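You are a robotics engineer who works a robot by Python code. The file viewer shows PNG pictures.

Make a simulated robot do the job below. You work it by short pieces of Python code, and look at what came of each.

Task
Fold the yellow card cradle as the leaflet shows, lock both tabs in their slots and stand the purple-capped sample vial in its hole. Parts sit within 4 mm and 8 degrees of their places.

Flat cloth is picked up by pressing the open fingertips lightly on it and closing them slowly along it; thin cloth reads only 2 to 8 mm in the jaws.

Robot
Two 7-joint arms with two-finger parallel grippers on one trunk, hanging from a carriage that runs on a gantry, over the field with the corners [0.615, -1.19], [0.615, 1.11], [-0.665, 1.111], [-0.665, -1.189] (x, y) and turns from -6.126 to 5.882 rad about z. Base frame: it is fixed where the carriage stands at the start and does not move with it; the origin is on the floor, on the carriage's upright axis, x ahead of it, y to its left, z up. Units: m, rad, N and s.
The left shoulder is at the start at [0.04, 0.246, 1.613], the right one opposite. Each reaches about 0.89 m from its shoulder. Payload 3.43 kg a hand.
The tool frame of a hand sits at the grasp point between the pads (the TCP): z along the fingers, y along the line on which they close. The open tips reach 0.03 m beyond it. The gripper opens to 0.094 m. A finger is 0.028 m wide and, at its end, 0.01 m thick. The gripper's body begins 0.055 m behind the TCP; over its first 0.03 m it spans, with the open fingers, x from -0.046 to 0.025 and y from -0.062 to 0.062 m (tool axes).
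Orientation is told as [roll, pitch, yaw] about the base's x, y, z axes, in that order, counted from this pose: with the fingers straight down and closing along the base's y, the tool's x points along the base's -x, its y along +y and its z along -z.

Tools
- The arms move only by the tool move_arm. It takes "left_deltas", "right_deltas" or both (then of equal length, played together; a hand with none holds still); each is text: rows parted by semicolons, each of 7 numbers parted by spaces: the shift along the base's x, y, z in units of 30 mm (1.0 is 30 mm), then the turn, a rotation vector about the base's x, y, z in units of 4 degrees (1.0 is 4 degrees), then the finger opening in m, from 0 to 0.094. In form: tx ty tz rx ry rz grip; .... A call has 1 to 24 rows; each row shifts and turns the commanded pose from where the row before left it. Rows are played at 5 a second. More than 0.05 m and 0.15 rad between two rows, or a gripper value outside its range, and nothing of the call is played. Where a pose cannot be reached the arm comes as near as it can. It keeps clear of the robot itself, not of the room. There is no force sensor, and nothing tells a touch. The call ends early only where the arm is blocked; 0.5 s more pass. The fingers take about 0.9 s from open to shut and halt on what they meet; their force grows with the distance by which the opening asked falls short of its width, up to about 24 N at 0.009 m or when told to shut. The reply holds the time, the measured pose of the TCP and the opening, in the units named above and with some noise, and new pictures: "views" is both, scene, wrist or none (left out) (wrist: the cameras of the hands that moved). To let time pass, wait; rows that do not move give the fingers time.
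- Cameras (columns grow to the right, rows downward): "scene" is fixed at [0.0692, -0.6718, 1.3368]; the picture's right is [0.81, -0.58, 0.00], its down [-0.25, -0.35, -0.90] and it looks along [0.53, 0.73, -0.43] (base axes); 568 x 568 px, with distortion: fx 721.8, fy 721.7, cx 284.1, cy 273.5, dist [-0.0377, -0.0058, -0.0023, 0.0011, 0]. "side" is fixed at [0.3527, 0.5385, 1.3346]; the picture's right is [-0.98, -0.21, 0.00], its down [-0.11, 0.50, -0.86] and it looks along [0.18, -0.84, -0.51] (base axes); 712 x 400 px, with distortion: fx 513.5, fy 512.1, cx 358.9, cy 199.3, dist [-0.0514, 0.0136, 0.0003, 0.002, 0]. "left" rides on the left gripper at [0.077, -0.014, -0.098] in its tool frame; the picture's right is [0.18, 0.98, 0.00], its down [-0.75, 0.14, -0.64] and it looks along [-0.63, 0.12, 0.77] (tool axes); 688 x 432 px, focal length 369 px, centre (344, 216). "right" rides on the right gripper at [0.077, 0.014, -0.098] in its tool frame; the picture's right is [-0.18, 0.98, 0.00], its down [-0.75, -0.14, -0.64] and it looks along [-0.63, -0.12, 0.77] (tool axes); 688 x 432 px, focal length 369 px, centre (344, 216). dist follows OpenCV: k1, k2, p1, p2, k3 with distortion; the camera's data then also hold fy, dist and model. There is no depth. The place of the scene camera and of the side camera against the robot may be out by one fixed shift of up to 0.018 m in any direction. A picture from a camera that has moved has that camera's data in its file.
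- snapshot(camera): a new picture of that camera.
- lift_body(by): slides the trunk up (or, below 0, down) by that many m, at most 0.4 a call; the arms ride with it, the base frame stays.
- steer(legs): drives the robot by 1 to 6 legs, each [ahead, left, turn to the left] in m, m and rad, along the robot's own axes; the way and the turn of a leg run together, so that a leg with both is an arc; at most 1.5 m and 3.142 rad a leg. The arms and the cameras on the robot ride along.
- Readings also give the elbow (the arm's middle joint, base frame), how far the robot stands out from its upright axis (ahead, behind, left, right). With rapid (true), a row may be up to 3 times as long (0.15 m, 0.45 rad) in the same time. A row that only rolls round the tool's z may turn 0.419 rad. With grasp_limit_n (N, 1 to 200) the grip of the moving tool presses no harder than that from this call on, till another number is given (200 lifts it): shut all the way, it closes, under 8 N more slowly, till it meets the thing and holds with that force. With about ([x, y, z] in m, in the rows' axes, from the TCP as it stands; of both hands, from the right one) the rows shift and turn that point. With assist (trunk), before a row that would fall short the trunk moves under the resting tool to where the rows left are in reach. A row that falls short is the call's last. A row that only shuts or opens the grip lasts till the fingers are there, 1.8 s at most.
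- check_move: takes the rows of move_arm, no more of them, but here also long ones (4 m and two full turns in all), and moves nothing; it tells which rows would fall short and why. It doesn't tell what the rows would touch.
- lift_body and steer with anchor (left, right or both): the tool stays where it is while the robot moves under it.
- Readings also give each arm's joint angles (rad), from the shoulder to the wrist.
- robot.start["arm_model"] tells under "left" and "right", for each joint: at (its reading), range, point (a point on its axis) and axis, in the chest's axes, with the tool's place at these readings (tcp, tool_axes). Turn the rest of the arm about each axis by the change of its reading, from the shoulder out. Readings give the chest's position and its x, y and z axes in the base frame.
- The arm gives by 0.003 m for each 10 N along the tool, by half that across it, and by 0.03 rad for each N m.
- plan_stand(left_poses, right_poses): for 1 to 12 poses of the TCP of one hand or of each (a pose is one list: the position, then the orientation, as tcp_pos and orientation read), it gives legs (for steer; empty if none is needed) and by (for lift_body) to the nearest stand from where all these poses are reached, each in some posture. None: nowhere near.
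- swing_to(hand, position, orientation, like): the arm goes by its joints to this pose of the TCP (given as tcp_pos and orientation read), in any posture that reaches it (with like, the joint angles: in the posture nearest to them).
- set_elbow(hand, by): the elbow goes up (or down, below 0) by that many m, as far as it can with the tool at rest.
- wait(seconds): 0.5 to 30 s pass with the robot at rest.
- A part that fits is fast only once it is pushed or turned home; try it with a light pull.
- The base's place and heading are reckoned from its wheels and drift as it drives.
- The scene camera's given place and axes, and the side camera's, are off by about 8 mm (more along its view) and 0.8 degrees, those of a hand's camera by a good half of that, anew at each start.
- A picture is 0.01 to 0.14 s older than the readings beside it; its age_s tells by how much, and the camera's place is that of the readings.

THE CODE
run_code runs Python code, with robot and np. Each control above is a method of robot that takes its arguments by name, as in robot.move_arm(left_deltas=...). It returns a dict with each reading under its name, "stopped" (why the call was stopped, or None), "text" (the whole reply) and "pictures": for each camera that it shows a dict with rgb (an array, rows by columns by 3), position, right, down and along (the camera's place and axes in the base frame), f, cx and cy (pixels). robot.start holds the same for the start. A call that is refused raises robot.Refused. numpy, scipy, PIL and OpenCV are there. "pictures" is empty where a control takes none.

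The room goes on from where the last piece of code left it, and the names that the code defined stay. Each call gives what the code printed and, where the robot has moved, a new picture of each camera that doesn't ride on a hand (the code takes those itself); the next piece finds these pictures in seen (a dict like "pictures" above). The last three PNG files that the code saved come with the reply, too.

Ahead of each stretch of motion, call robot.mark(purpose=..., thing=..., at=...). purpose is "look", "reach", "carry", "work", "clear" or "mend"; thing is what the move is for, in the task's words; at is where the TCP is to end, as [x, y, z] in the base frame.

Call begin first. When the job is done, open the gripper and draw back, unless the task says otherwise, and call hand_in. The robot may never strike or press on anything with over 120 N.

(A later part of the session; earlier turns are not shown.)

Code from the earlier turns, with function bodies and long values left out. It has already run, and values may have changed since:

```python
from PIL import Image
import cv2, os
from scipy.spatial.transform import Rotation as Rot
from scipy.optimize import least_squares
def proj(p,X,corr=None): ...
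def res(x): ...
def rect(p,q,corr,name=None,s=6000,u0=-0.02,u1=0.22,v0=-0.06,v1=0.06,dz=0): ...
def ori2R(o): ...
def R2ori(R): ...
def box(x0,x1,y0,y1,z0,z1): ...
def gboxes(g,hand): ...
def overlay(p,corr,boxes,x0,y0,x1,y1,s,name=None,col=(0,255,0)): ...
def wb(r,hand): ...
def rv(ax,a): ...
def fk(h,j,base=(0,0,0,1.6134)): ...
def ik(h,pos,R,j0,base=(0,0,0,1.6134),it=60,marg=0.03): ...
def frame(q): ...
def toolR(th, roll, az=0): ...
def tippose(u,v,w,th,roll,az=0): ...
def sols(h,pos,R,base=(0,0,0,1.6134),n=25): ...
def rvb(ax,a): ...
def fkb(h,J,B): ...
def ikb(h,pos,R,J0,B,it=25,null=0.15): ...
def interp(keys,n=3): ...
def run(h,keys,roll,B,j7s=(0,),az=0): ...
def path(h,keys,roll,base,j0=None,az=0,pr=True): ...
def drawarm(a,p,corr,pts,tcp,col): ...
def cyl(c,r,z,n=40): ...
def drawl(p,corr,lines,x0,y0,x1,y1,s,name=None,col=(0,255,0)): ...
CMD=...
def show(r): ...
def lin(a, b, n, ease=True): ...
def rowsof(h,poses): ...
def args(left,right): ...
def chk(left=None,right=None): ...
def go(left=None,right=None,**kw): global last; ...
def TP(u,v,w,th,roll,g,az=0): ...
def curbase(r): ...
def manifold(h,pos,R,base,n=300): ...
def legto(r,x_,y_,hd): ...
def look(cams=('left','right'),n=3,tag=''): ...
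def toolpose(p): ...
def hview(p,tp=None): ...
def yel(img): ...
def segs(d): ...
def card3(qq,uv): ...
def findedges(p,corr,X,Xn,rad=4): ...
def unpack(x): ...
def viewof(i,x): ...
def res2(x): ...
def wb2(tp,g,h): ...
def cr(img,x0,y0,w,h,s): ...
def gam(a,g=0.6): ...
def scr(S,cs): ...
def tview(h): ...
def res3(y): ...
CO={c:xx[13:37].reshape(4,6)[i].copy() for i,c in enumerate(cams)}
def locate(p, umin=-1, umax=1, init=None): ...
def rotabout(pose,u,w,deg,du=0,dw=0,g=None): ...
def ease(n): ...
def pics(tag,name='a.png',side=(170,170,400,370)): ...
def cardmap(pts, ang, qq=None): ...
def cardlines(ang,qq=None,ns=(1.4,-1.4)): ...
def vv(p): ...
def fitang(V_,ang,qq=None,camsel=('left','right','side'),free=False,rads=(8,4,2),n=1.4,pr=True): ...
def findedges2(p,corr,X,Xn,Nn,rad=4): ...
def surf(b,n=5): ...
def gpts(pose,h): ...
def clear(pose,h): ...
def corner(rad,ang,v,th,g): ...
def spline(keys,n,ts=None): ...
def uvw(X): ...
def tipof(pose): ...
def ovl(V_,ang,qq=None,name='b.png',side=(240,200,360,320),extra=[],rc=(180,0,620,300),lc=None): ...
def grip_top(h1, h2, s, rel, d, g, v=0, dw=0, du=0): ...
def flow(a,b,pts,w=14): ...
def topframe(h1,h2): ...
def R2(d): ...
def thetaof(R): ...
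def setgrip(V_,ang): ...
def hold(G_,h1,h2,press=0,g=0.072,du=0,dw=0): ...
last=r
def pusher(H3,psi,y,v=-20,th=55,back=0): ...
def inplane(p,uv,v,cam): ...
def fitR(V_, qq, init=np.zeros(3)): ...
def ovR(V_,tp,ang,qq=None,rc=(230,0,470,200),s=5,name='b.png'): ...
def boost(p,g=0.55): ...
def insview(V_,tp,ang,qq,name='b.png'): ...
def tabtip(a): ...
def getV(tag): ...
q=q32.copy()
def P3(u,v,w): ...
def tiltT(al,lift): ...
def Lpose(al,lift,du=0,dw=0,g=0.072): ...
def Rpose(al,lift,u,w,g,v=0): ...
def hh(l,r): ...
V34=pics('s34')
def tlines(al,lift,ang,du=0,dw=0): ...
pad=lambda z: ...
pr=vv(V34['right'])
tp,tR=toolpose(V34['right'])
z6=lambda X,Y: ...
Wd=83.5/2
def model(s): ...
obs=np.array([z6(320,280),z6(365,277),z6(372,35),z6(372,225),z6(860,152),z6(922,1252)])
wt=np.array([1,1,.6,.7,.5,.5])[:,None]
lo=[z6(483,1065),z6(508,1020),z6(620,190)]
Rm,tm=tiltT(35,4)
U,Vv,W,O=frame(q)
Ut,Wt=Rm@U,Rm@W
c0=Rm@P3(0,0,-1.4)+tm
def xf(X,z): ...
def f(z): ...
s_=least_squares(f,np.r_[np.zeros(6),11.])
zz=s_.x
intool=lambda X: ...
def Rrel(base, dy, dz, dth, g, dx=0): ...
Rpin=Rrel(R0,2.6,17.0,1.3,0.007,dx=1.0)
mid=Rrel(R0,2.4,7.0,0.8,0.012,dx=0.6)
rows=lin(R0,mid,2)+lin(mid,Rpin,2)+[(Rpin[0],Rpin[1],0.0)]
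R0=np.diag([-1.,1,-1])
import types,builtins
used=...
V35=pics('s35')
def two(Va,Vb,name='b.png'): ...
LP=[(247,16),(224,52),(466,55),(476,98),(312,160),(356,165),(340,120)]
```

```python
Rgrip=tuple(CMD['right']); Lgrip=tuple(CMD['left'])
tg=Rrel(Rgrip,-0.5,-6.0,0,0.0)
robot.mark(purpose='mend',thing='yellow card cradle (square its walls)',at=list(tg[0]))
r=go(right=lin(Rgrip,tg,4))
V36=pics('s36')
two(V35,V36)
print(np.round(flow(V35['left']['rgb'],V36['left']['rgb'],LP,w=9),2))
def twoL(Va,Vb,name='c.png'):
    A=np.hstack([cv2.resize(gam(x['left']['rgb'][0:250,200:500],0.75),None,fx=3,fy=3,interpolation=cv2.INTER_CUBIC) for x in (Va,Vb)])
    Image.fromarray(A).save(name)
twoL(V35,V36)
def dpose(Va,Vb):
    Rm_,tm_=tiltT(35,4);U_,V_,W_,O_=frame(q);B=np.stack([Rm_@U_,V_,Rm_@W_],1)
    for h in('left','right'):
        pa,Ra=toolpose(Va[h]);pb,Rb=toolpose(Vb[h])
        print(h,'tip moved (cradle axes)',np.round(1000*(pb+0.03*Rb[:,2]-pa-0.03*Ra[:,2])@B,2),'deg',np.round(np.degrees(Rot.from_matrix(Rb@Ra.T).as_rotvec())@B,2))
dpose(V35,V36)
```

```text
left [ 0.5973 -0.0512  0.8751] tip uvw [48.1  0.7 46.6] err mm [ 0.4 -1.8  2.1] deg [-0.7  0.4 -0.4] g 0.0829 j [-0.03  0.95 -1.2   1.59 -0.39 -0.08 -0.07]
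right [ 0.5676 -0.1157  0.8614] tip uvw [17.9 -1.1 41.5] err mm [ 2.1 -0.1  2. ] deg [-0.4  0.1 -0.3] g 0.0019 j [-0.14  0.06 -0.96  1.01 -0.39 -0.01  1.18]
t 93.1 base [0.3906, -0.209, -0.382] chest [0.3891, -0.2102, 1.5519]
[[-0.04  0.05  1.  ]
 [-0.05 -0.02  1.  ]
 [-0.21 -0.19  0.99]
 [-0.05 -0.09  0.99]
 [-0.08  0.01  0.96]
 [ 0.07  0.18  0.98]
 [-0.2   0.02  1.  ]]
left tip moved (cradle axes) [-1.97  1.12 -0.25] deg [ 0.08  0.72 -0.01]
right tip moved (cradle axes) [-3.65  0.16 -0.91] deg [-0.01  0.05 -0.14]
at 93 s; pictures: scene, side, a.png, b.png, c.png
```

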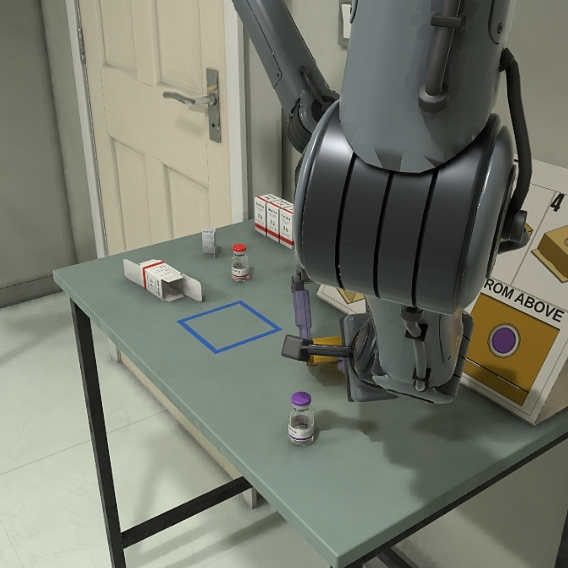

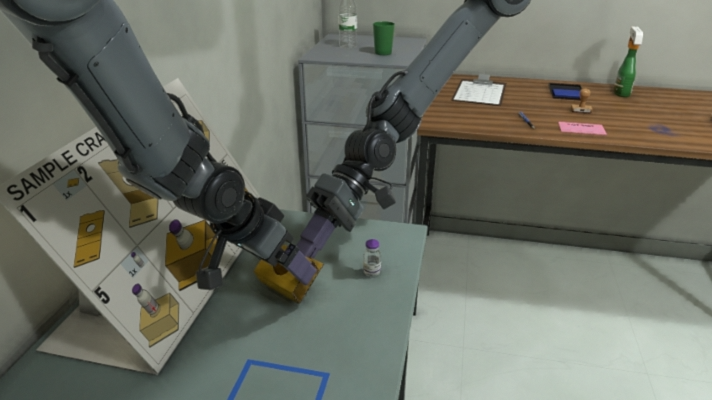

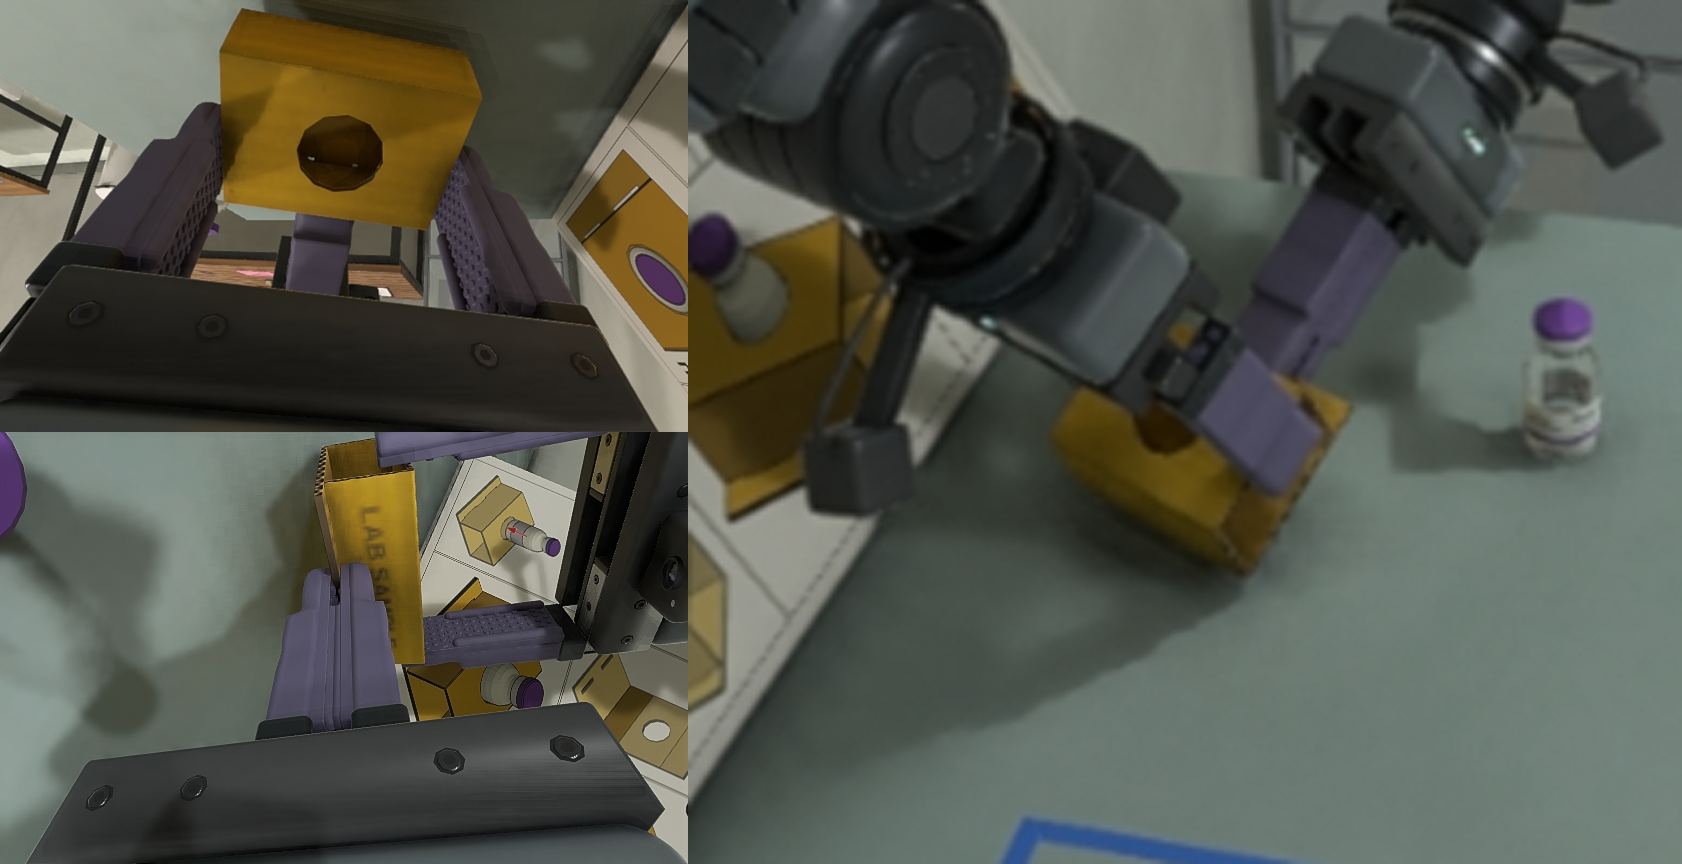

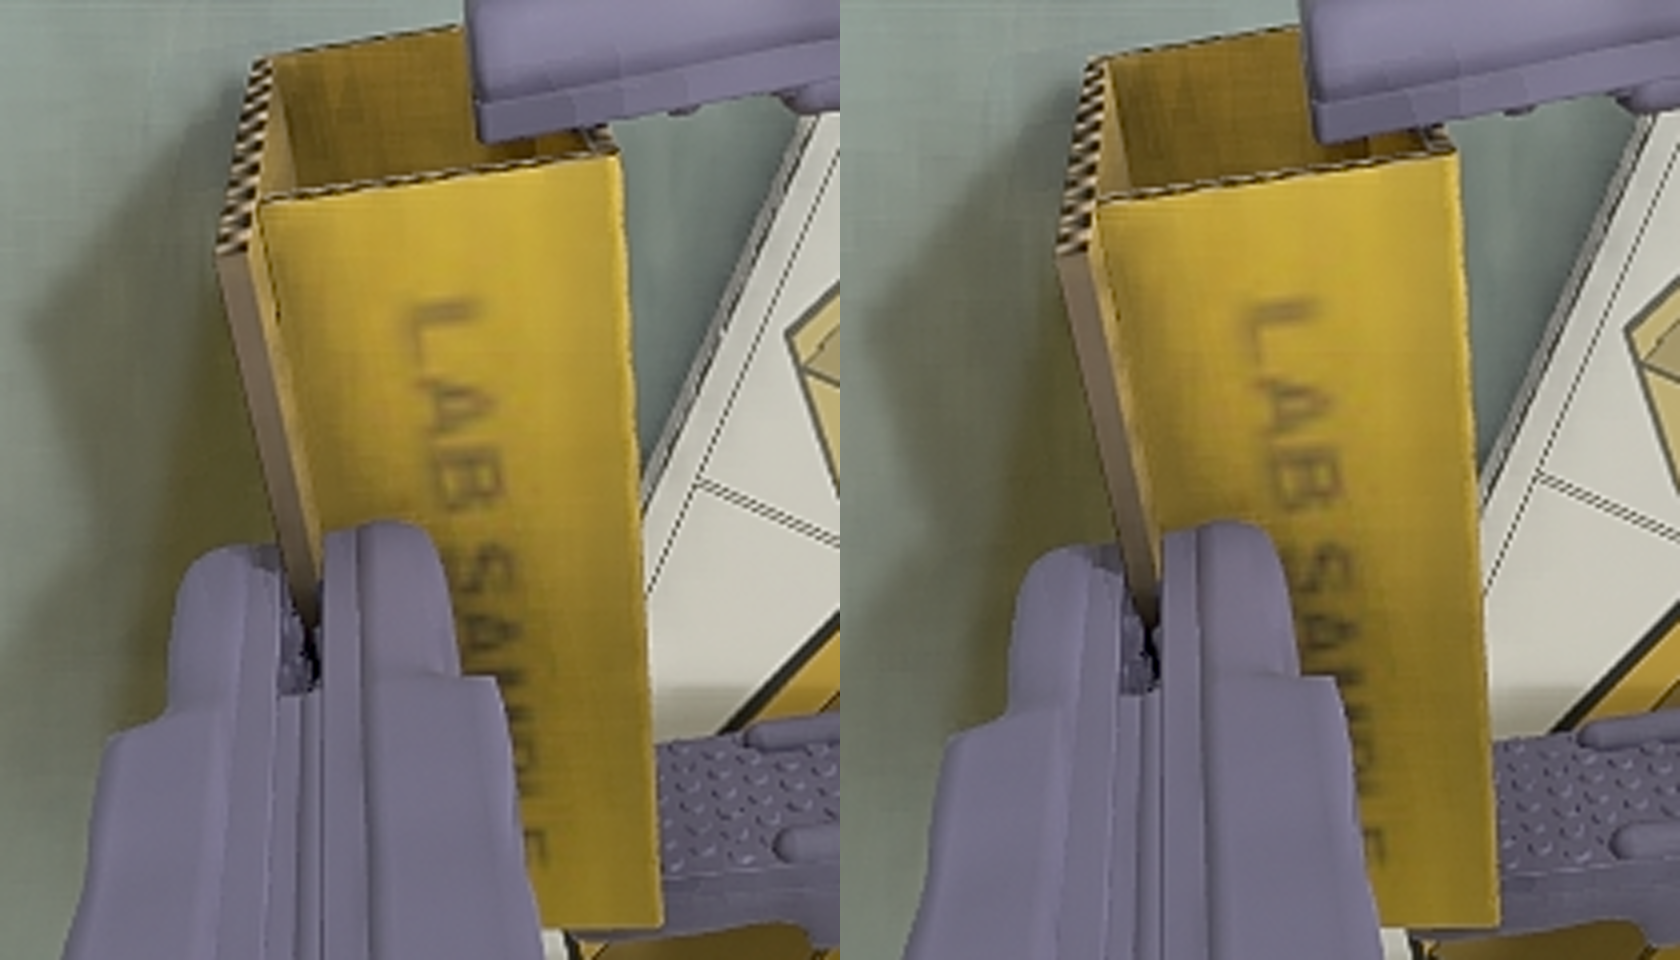

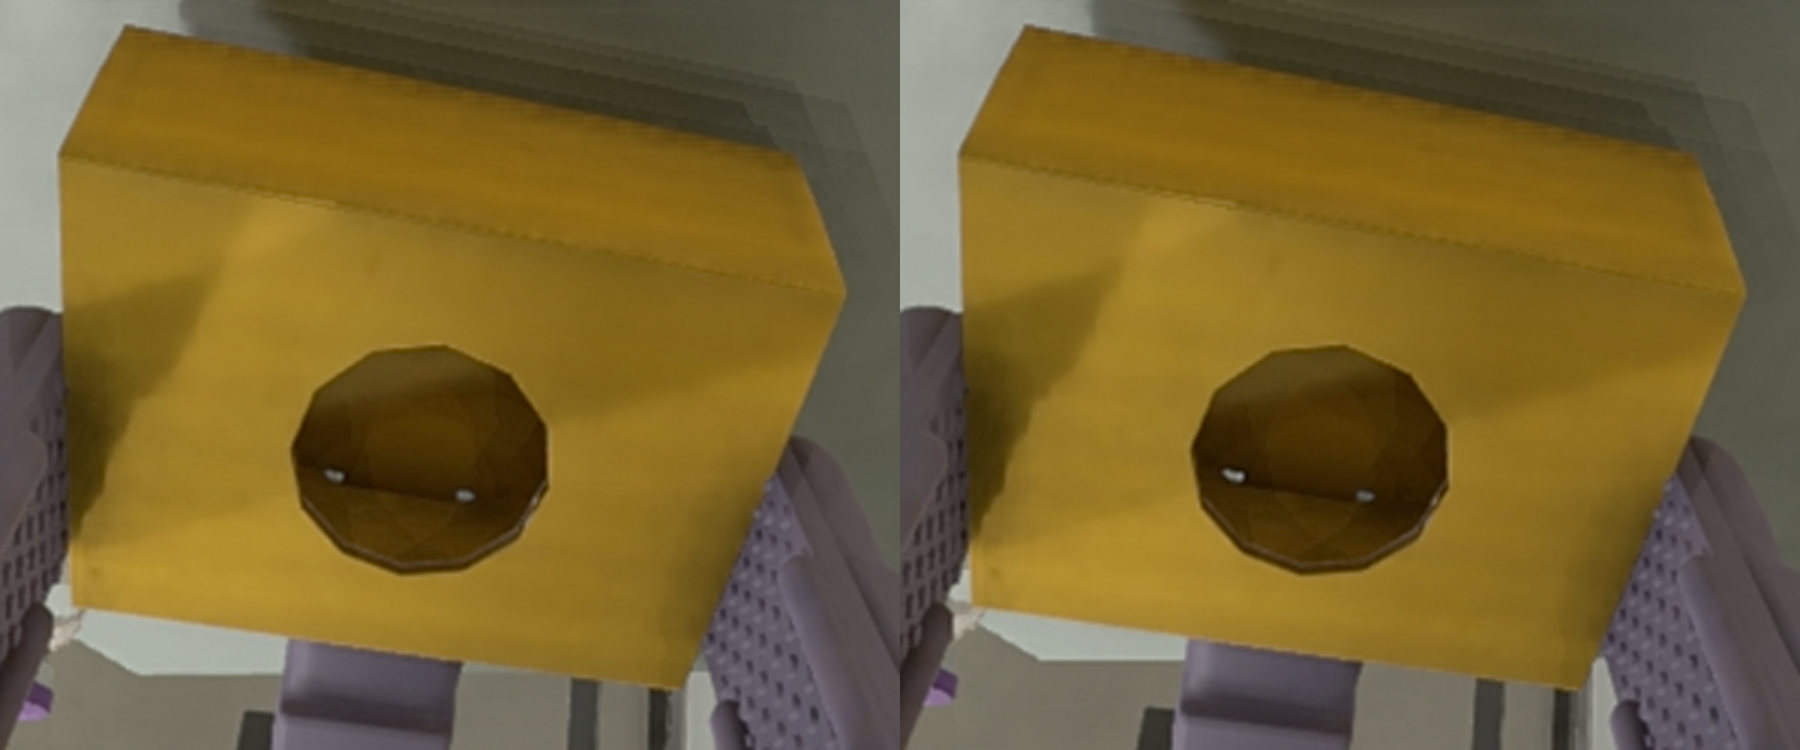

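```python
Image.fromarray(cv2.resize(gam(V36['right']['rgb'][0:240,280:460],0.7),None,fx=6,fy=6,interpolation=cv2.INTER_CUBIC)).save('b.png')
RP=[(318,60),(326,50),(326,17),(413,38),(420,229),(366,80),(375,105)]
print(np.round(flow(V35['right']['rgb'],V36['right']['rgb'],RP,w=8),2))
```

```text
[[-0.04  0.02  0.97]
 [-0.34  0.04  0.94]
 [-1.31  0.4   0.89]
 [-0.72 -0.07  0.97]
 [-0.8  -0.26  0.97]
 [-0.49 -0.04  1.  ]
 [-0.47 -0.12  0.99]]
at 93 s; pictures: b.png
```

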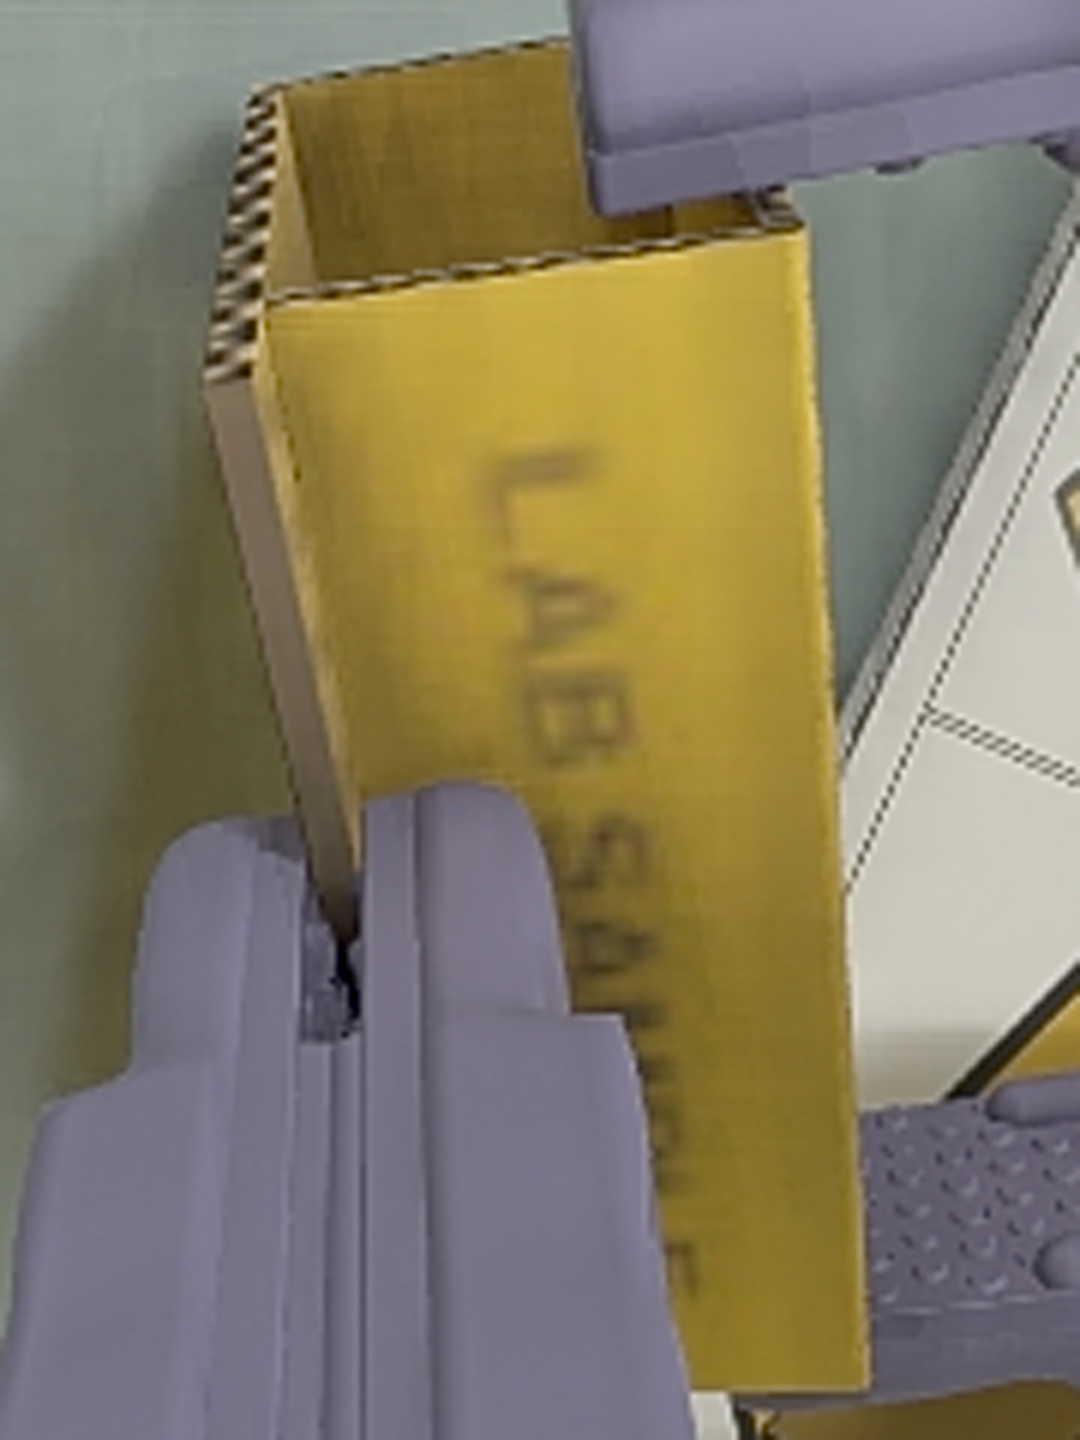

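```python
pr=vv(V36['right']); tp,tR=toolpose(V36['right'])
z6=lambda X,Y:((X+.5)/6-.5+280,(Y+.5)/6-.5)
obs=np.array([z6(204,381),z6(250,377),z6(252,90),z6(266,311),z6(800,231),z6(861,1388)])
lo=[z6(306,868),z6(350,860),z6(540,275)]
Rm,tm=tiltT(35,4); U,Vv,W,O=frame(q); Ut,Wt=Rm@U,Rm@W; c0=Rm@P3(0,0,-1.4)+tm
def f(z):
    P,Ls=model(z[6]);r=[((proj(pr,xf(P,z),CO['right'])-obs)*wt).ravel()/0.5]
    for (a,b),o in zip(Ls,lo):
        a,b=proj(pr,xf(np.array([a,b]),z),CO['right']);t=(b-a)/np.linalg.norm(b-a);r.append([((o[0]-a[0])*t[1]-(o[1]-a[1])*t[0])/0.5])
    return np.r_[np.concatenate(r),z[:3]/5,z[3:6]/2.0,(z[6]-11)/10]
s_=least_squares(f,np.r_[np.zeros(6),11.]);zz=s_.x
print(np.round(zz,2),'sd',np.round(np.sqrt(np.diag(np.linalg.inv(s_.jac.T@s_.jac))),2),np.round(s_.fun,1))
intool=lambda X:1000*(X-tp)@tR
for uvn in [(0,12,-1.4),(0,-12,-1.4),(10,0,-1.4),(69,0,-1.4)]: print(uvn,np.round(intool(xf(P3(*uvn),zz)[0]),1))
ang=np.array([90+zz[6],90.5-zz[6],88.4+zz[6]])
for uu in(185.4,178.4,156.5): print('wall2 outer',uu,np.round(intool(xf(cardmap([(uu,0,-1.4)],ang,q),zz)[0]),1))
```

```text
[-4.54  0.98  1.41  0.69 -0.94 -0.12  8.6 ] sd [0.83 0.23 0.15 0.24 0.32 0.27 1.29] [-1.1  1.4  1.2 -0.5  0.3  0.1 -0.1 -0.  -0.5  0.5 -1.1  0.5 -0.1 -0.7 -1.3 -0.9  0.2  0.3  0.3 -0.5 -0.1 -0.2]
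(0, 12, -1.4) [13.2 -0.  20.5]
(0, -12, -1.4) [-10.8  -0.3  20.6]
(10, 0, -1.4) [ 1.2 -0.1 30.6]
(69, 0, -1.4) [ 1.5 -0.2 89.6]
wall2 outer 185.4 [ 1.2  1.5 31.7]
wall2 outer 178.4 [ 1.1  8.4 30.8]
wall2 outer 156.5 [ 0.9 30.1 27.9]
at 93 s; pictures: none, as the robot has not moved
```

```python
def Lrel(du,dw,dth=0,g=0.072):
    Rm_,tm_=tiltT(35,4);U_,V_,W_,O_=frame(q)
    R=Lgrip[1];tip=Lgrip[0]+0.03*R[:,2]+Rm_@(du*U_+dw*W_)/1000
    Rn=rv(V_,np.radians(-dth))@R
    return (tip-0.03*Rn[:,2],Rn,g)
tg=Lrel(0,4.0)
robot.mark(purpose='mend',thing='tabs of the yellow card cradle (ease them out to seat them upright)',at=list(tg[0]))
r=go(left=lin(CMD['left'],tg,4))
V37=pics('s37')
two(V36,V37);twoL(V36,V37)
print(np.round(flow(V35['left']['rgb'],V37['left']['rgb'],LP,w=9),2))
print(np.round(flow(V35['right']['rgb'],V37['right']['rgb'],RP,w=8),2))
dpose(V35,V37)
```

```text
left [ 0.5978 -0.0509  0.8779] tip uvw [48.6  0.4 49.4] err mm [-0.1 -3.6  1.6] deg [-0.7  0.4 -0.4] g 0.0829 j [-0.03  0.96 -1.2   1.6  -0.39 -0.09 -0.07]
right [ 0.5676 -0.1146  0.8643] tip uvw [19.  -0.6 44.6] err mm [2.1 1.  4.9] deg [ 0.  -0.  -0.3] g 0.0019 j [-0.14  0.06 -0.96  1.01 -0.39 -0.    1.18]
t 94.2 base [0.3906, -0.209, -0.382] chest [0.3892, -0.2101, 1.5519]
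[[-0.09  0.07  1.  ]
 [-0.06  0.2   1.  ]
 [-0.41 -0.49  0.98]
 [-0.03  0.07  0.99]
 [-0.65 -0.95  0.9 ]
 [ 0.17 -0.59  0.96]
 [-0.48  0.09  0.99]]
[[-0.09  0.01  0.88]
 [ 0.06 -0.07  0.87]
 [-0.34  0.02  0.97]
 [ 2.16 -0.86  0.95]
 [ 1.38 -0.85  0.97]
 [ 2.28 -0.67  0.99]
 [ 2.13 -0.68  0.99]]
left tip moved (cradle axes) [-3.53  0.02  1.99] deg [ 0.07  0.7  -0.06]
right tip moved (cradle axes) [-3.97  0.65  2.13] deg [ 0.06 -0.33 -0.12]
at 94 s; pictures: scene, side, a.png, b.png, c.png
```

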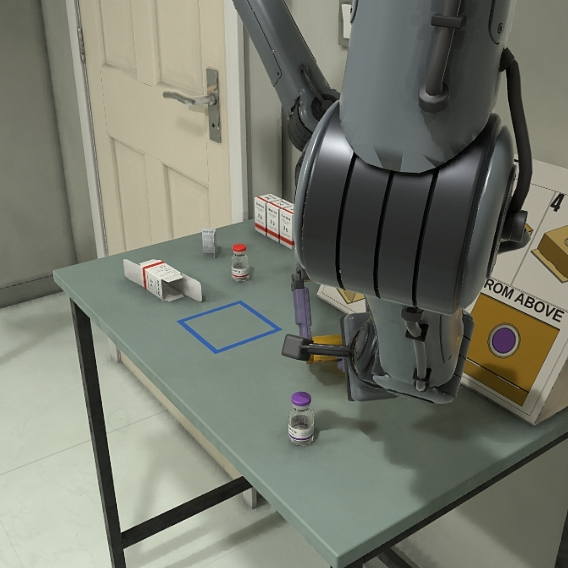

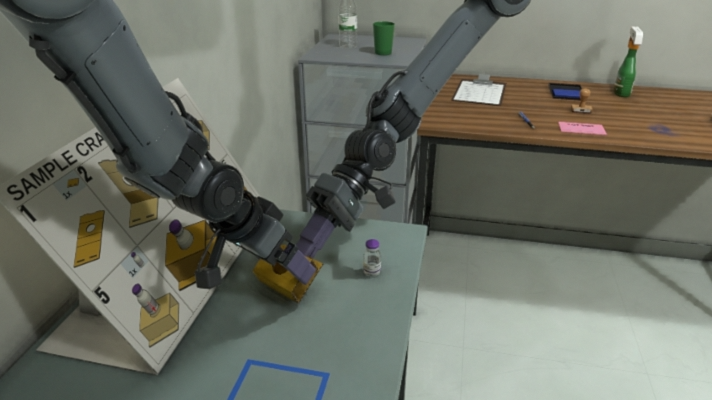

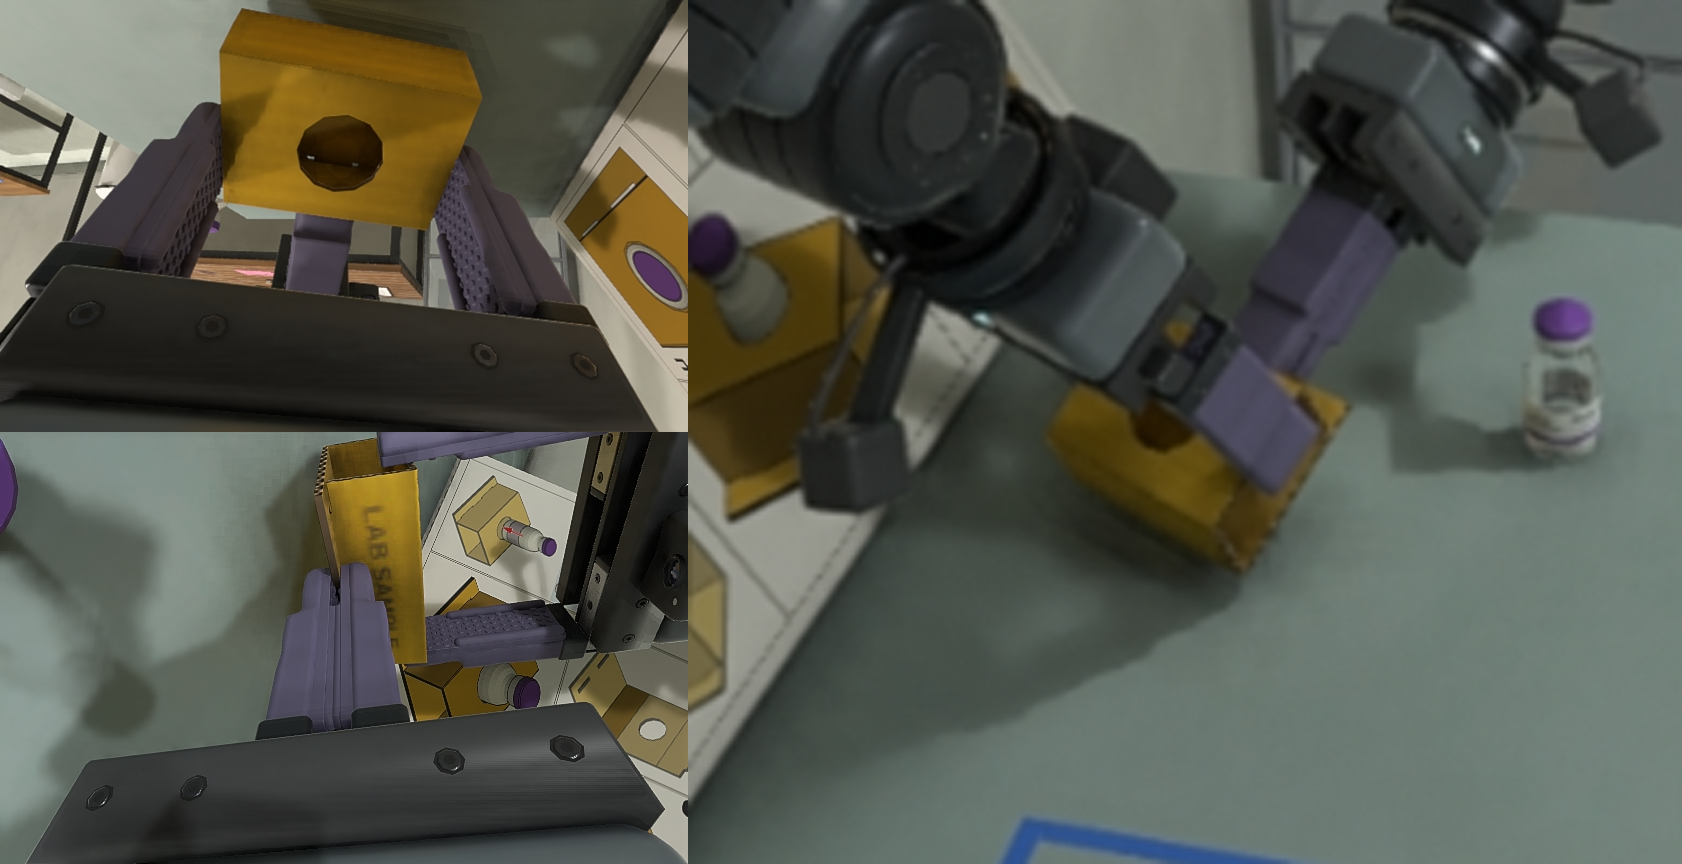

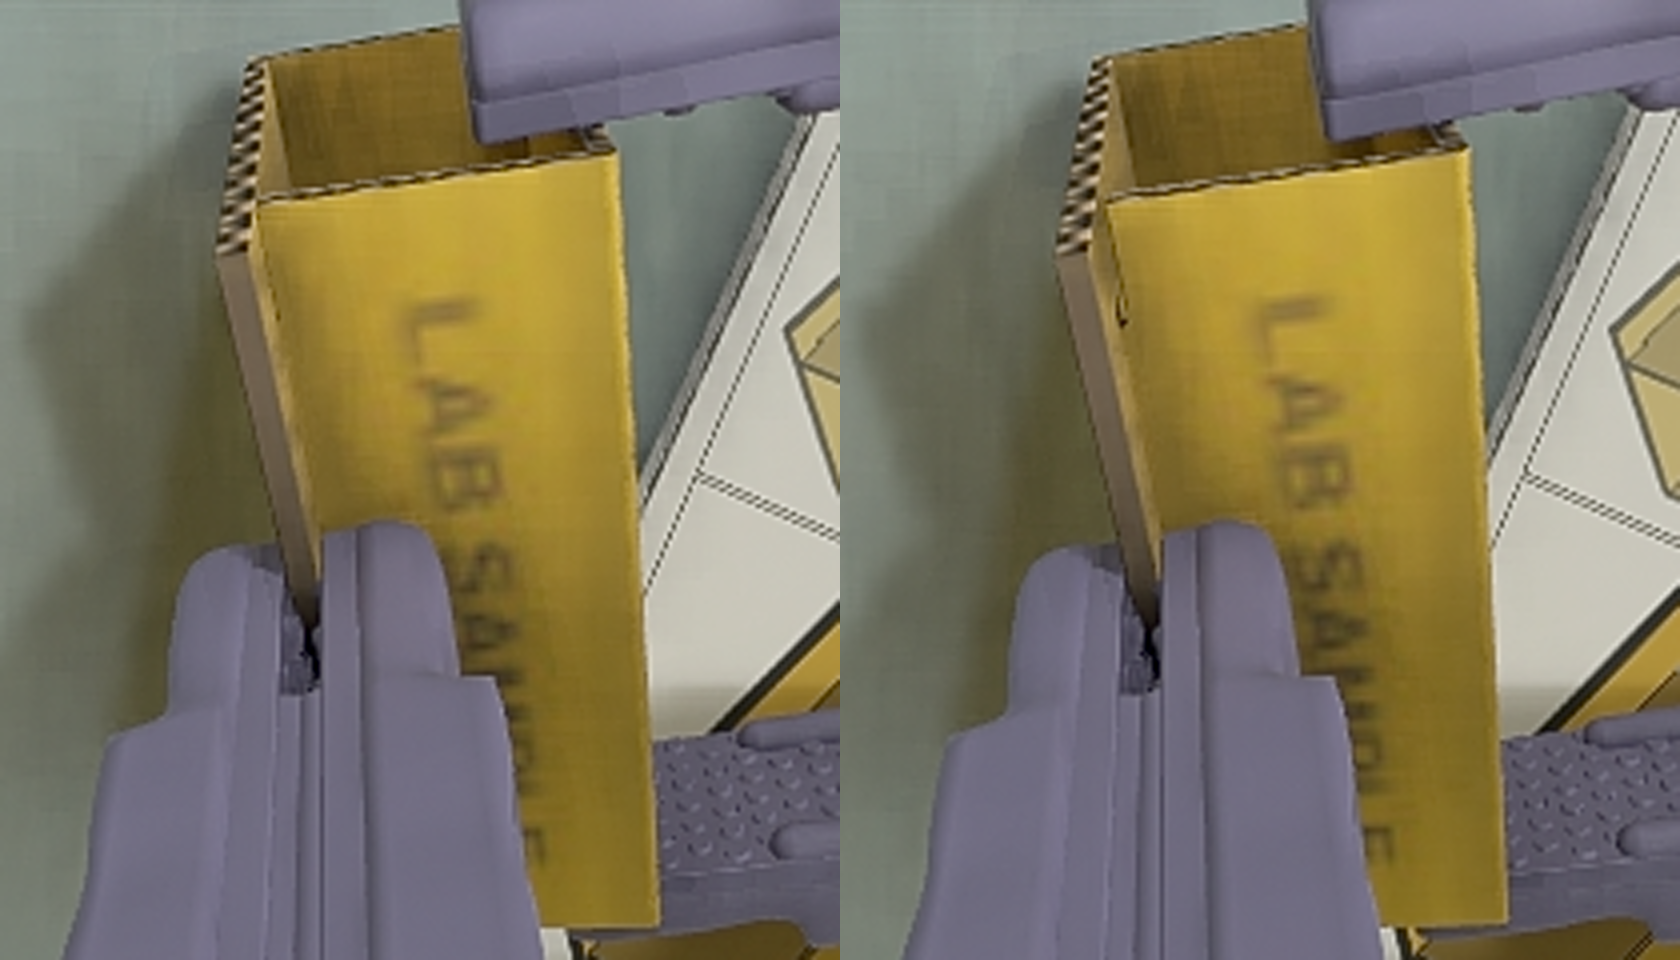

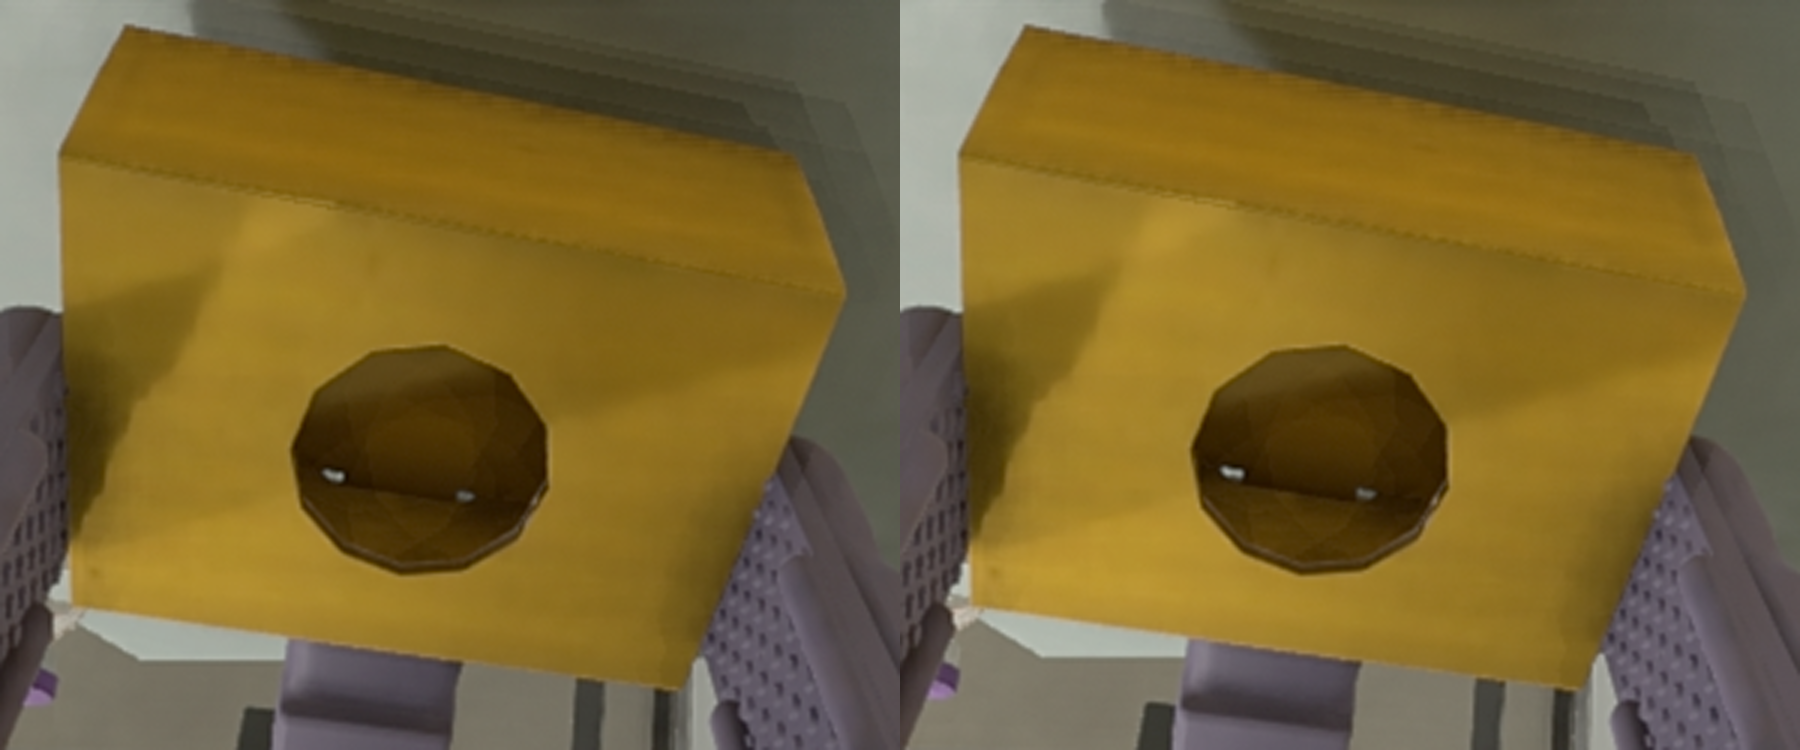

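```python
tg=Lrel(0,7.5)
robot.mark(purpose='mend',thing='tabs of the yellow card cradle (ease them out to seat them upright)',at=list(tg[0]))
r=go(left=lin(CMD['left'],tg,4))
V38=pics('s38')
two(V37,V38);twoL(V37,V38)
print(np.round(flow(V35['left']['rgb'],V38['left']['rgb'],LP,w=9),2))
print(np.round(flow(V35['right']['rgb'],V38['right']['rgb'],RP,w=8),2))
dpose(V35,V38)
```

```text
left [ 0.5997 -0.0459  0.878 ] tip uvw [54.1  0.9 49.3] err mm [ 0.9 -0.4 -1.2] deg [-0.4  0.1 -0.5] g 0.0829 j [-0.03  0.97 -1.19  1.61 -0.39 -0.09 -0.07]
right [ 0.5668 -0.1155  0.8625] tip uvw [17.9 -0.3 42.9] err mm [1.3 0.1 3.1] deg [ 0.3 -0.2 -0.2] g 0.0021 j [-0.14  0.06 -0.96  1.02 -0.39  0.    1.18]
t 95.3 base [0.3906, -0.209, -0.382] chest [0.3892, -0.2101, 1.5519]
[[-0.43 -1.53  0.33]
 [-0.03  0.74  0.99]
 [  nan   nan  0.  ]
 [-0.49  0.94  0.95]
 [-4.18 -0.68  0.17]
 [ 2.31 -4.33  0.13]
 [-1.04  0.14  0.99]]
[[ 0.27 -0.13  0.87]
 [ 1.29 -0.35  0.68]
 [ 1.06  1.1   0.53]
 [10.01 -6.76  0.94]
 [-2.35  2.78  0.51]
 [  nan   nan  0.  ]
 [  nan   nan  0.  ]]
left tip moved (cradle axes) [0.54 0.11 5.76] deg [ 0.01  0.27 -0.08]
right tip moved (cradle axes) [-4.86 -0.2   0.2 ] deg [-0.03 -0.7  -0.06]
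at 95 s; pictures: scene, side, a.png, b.png, c.png
```

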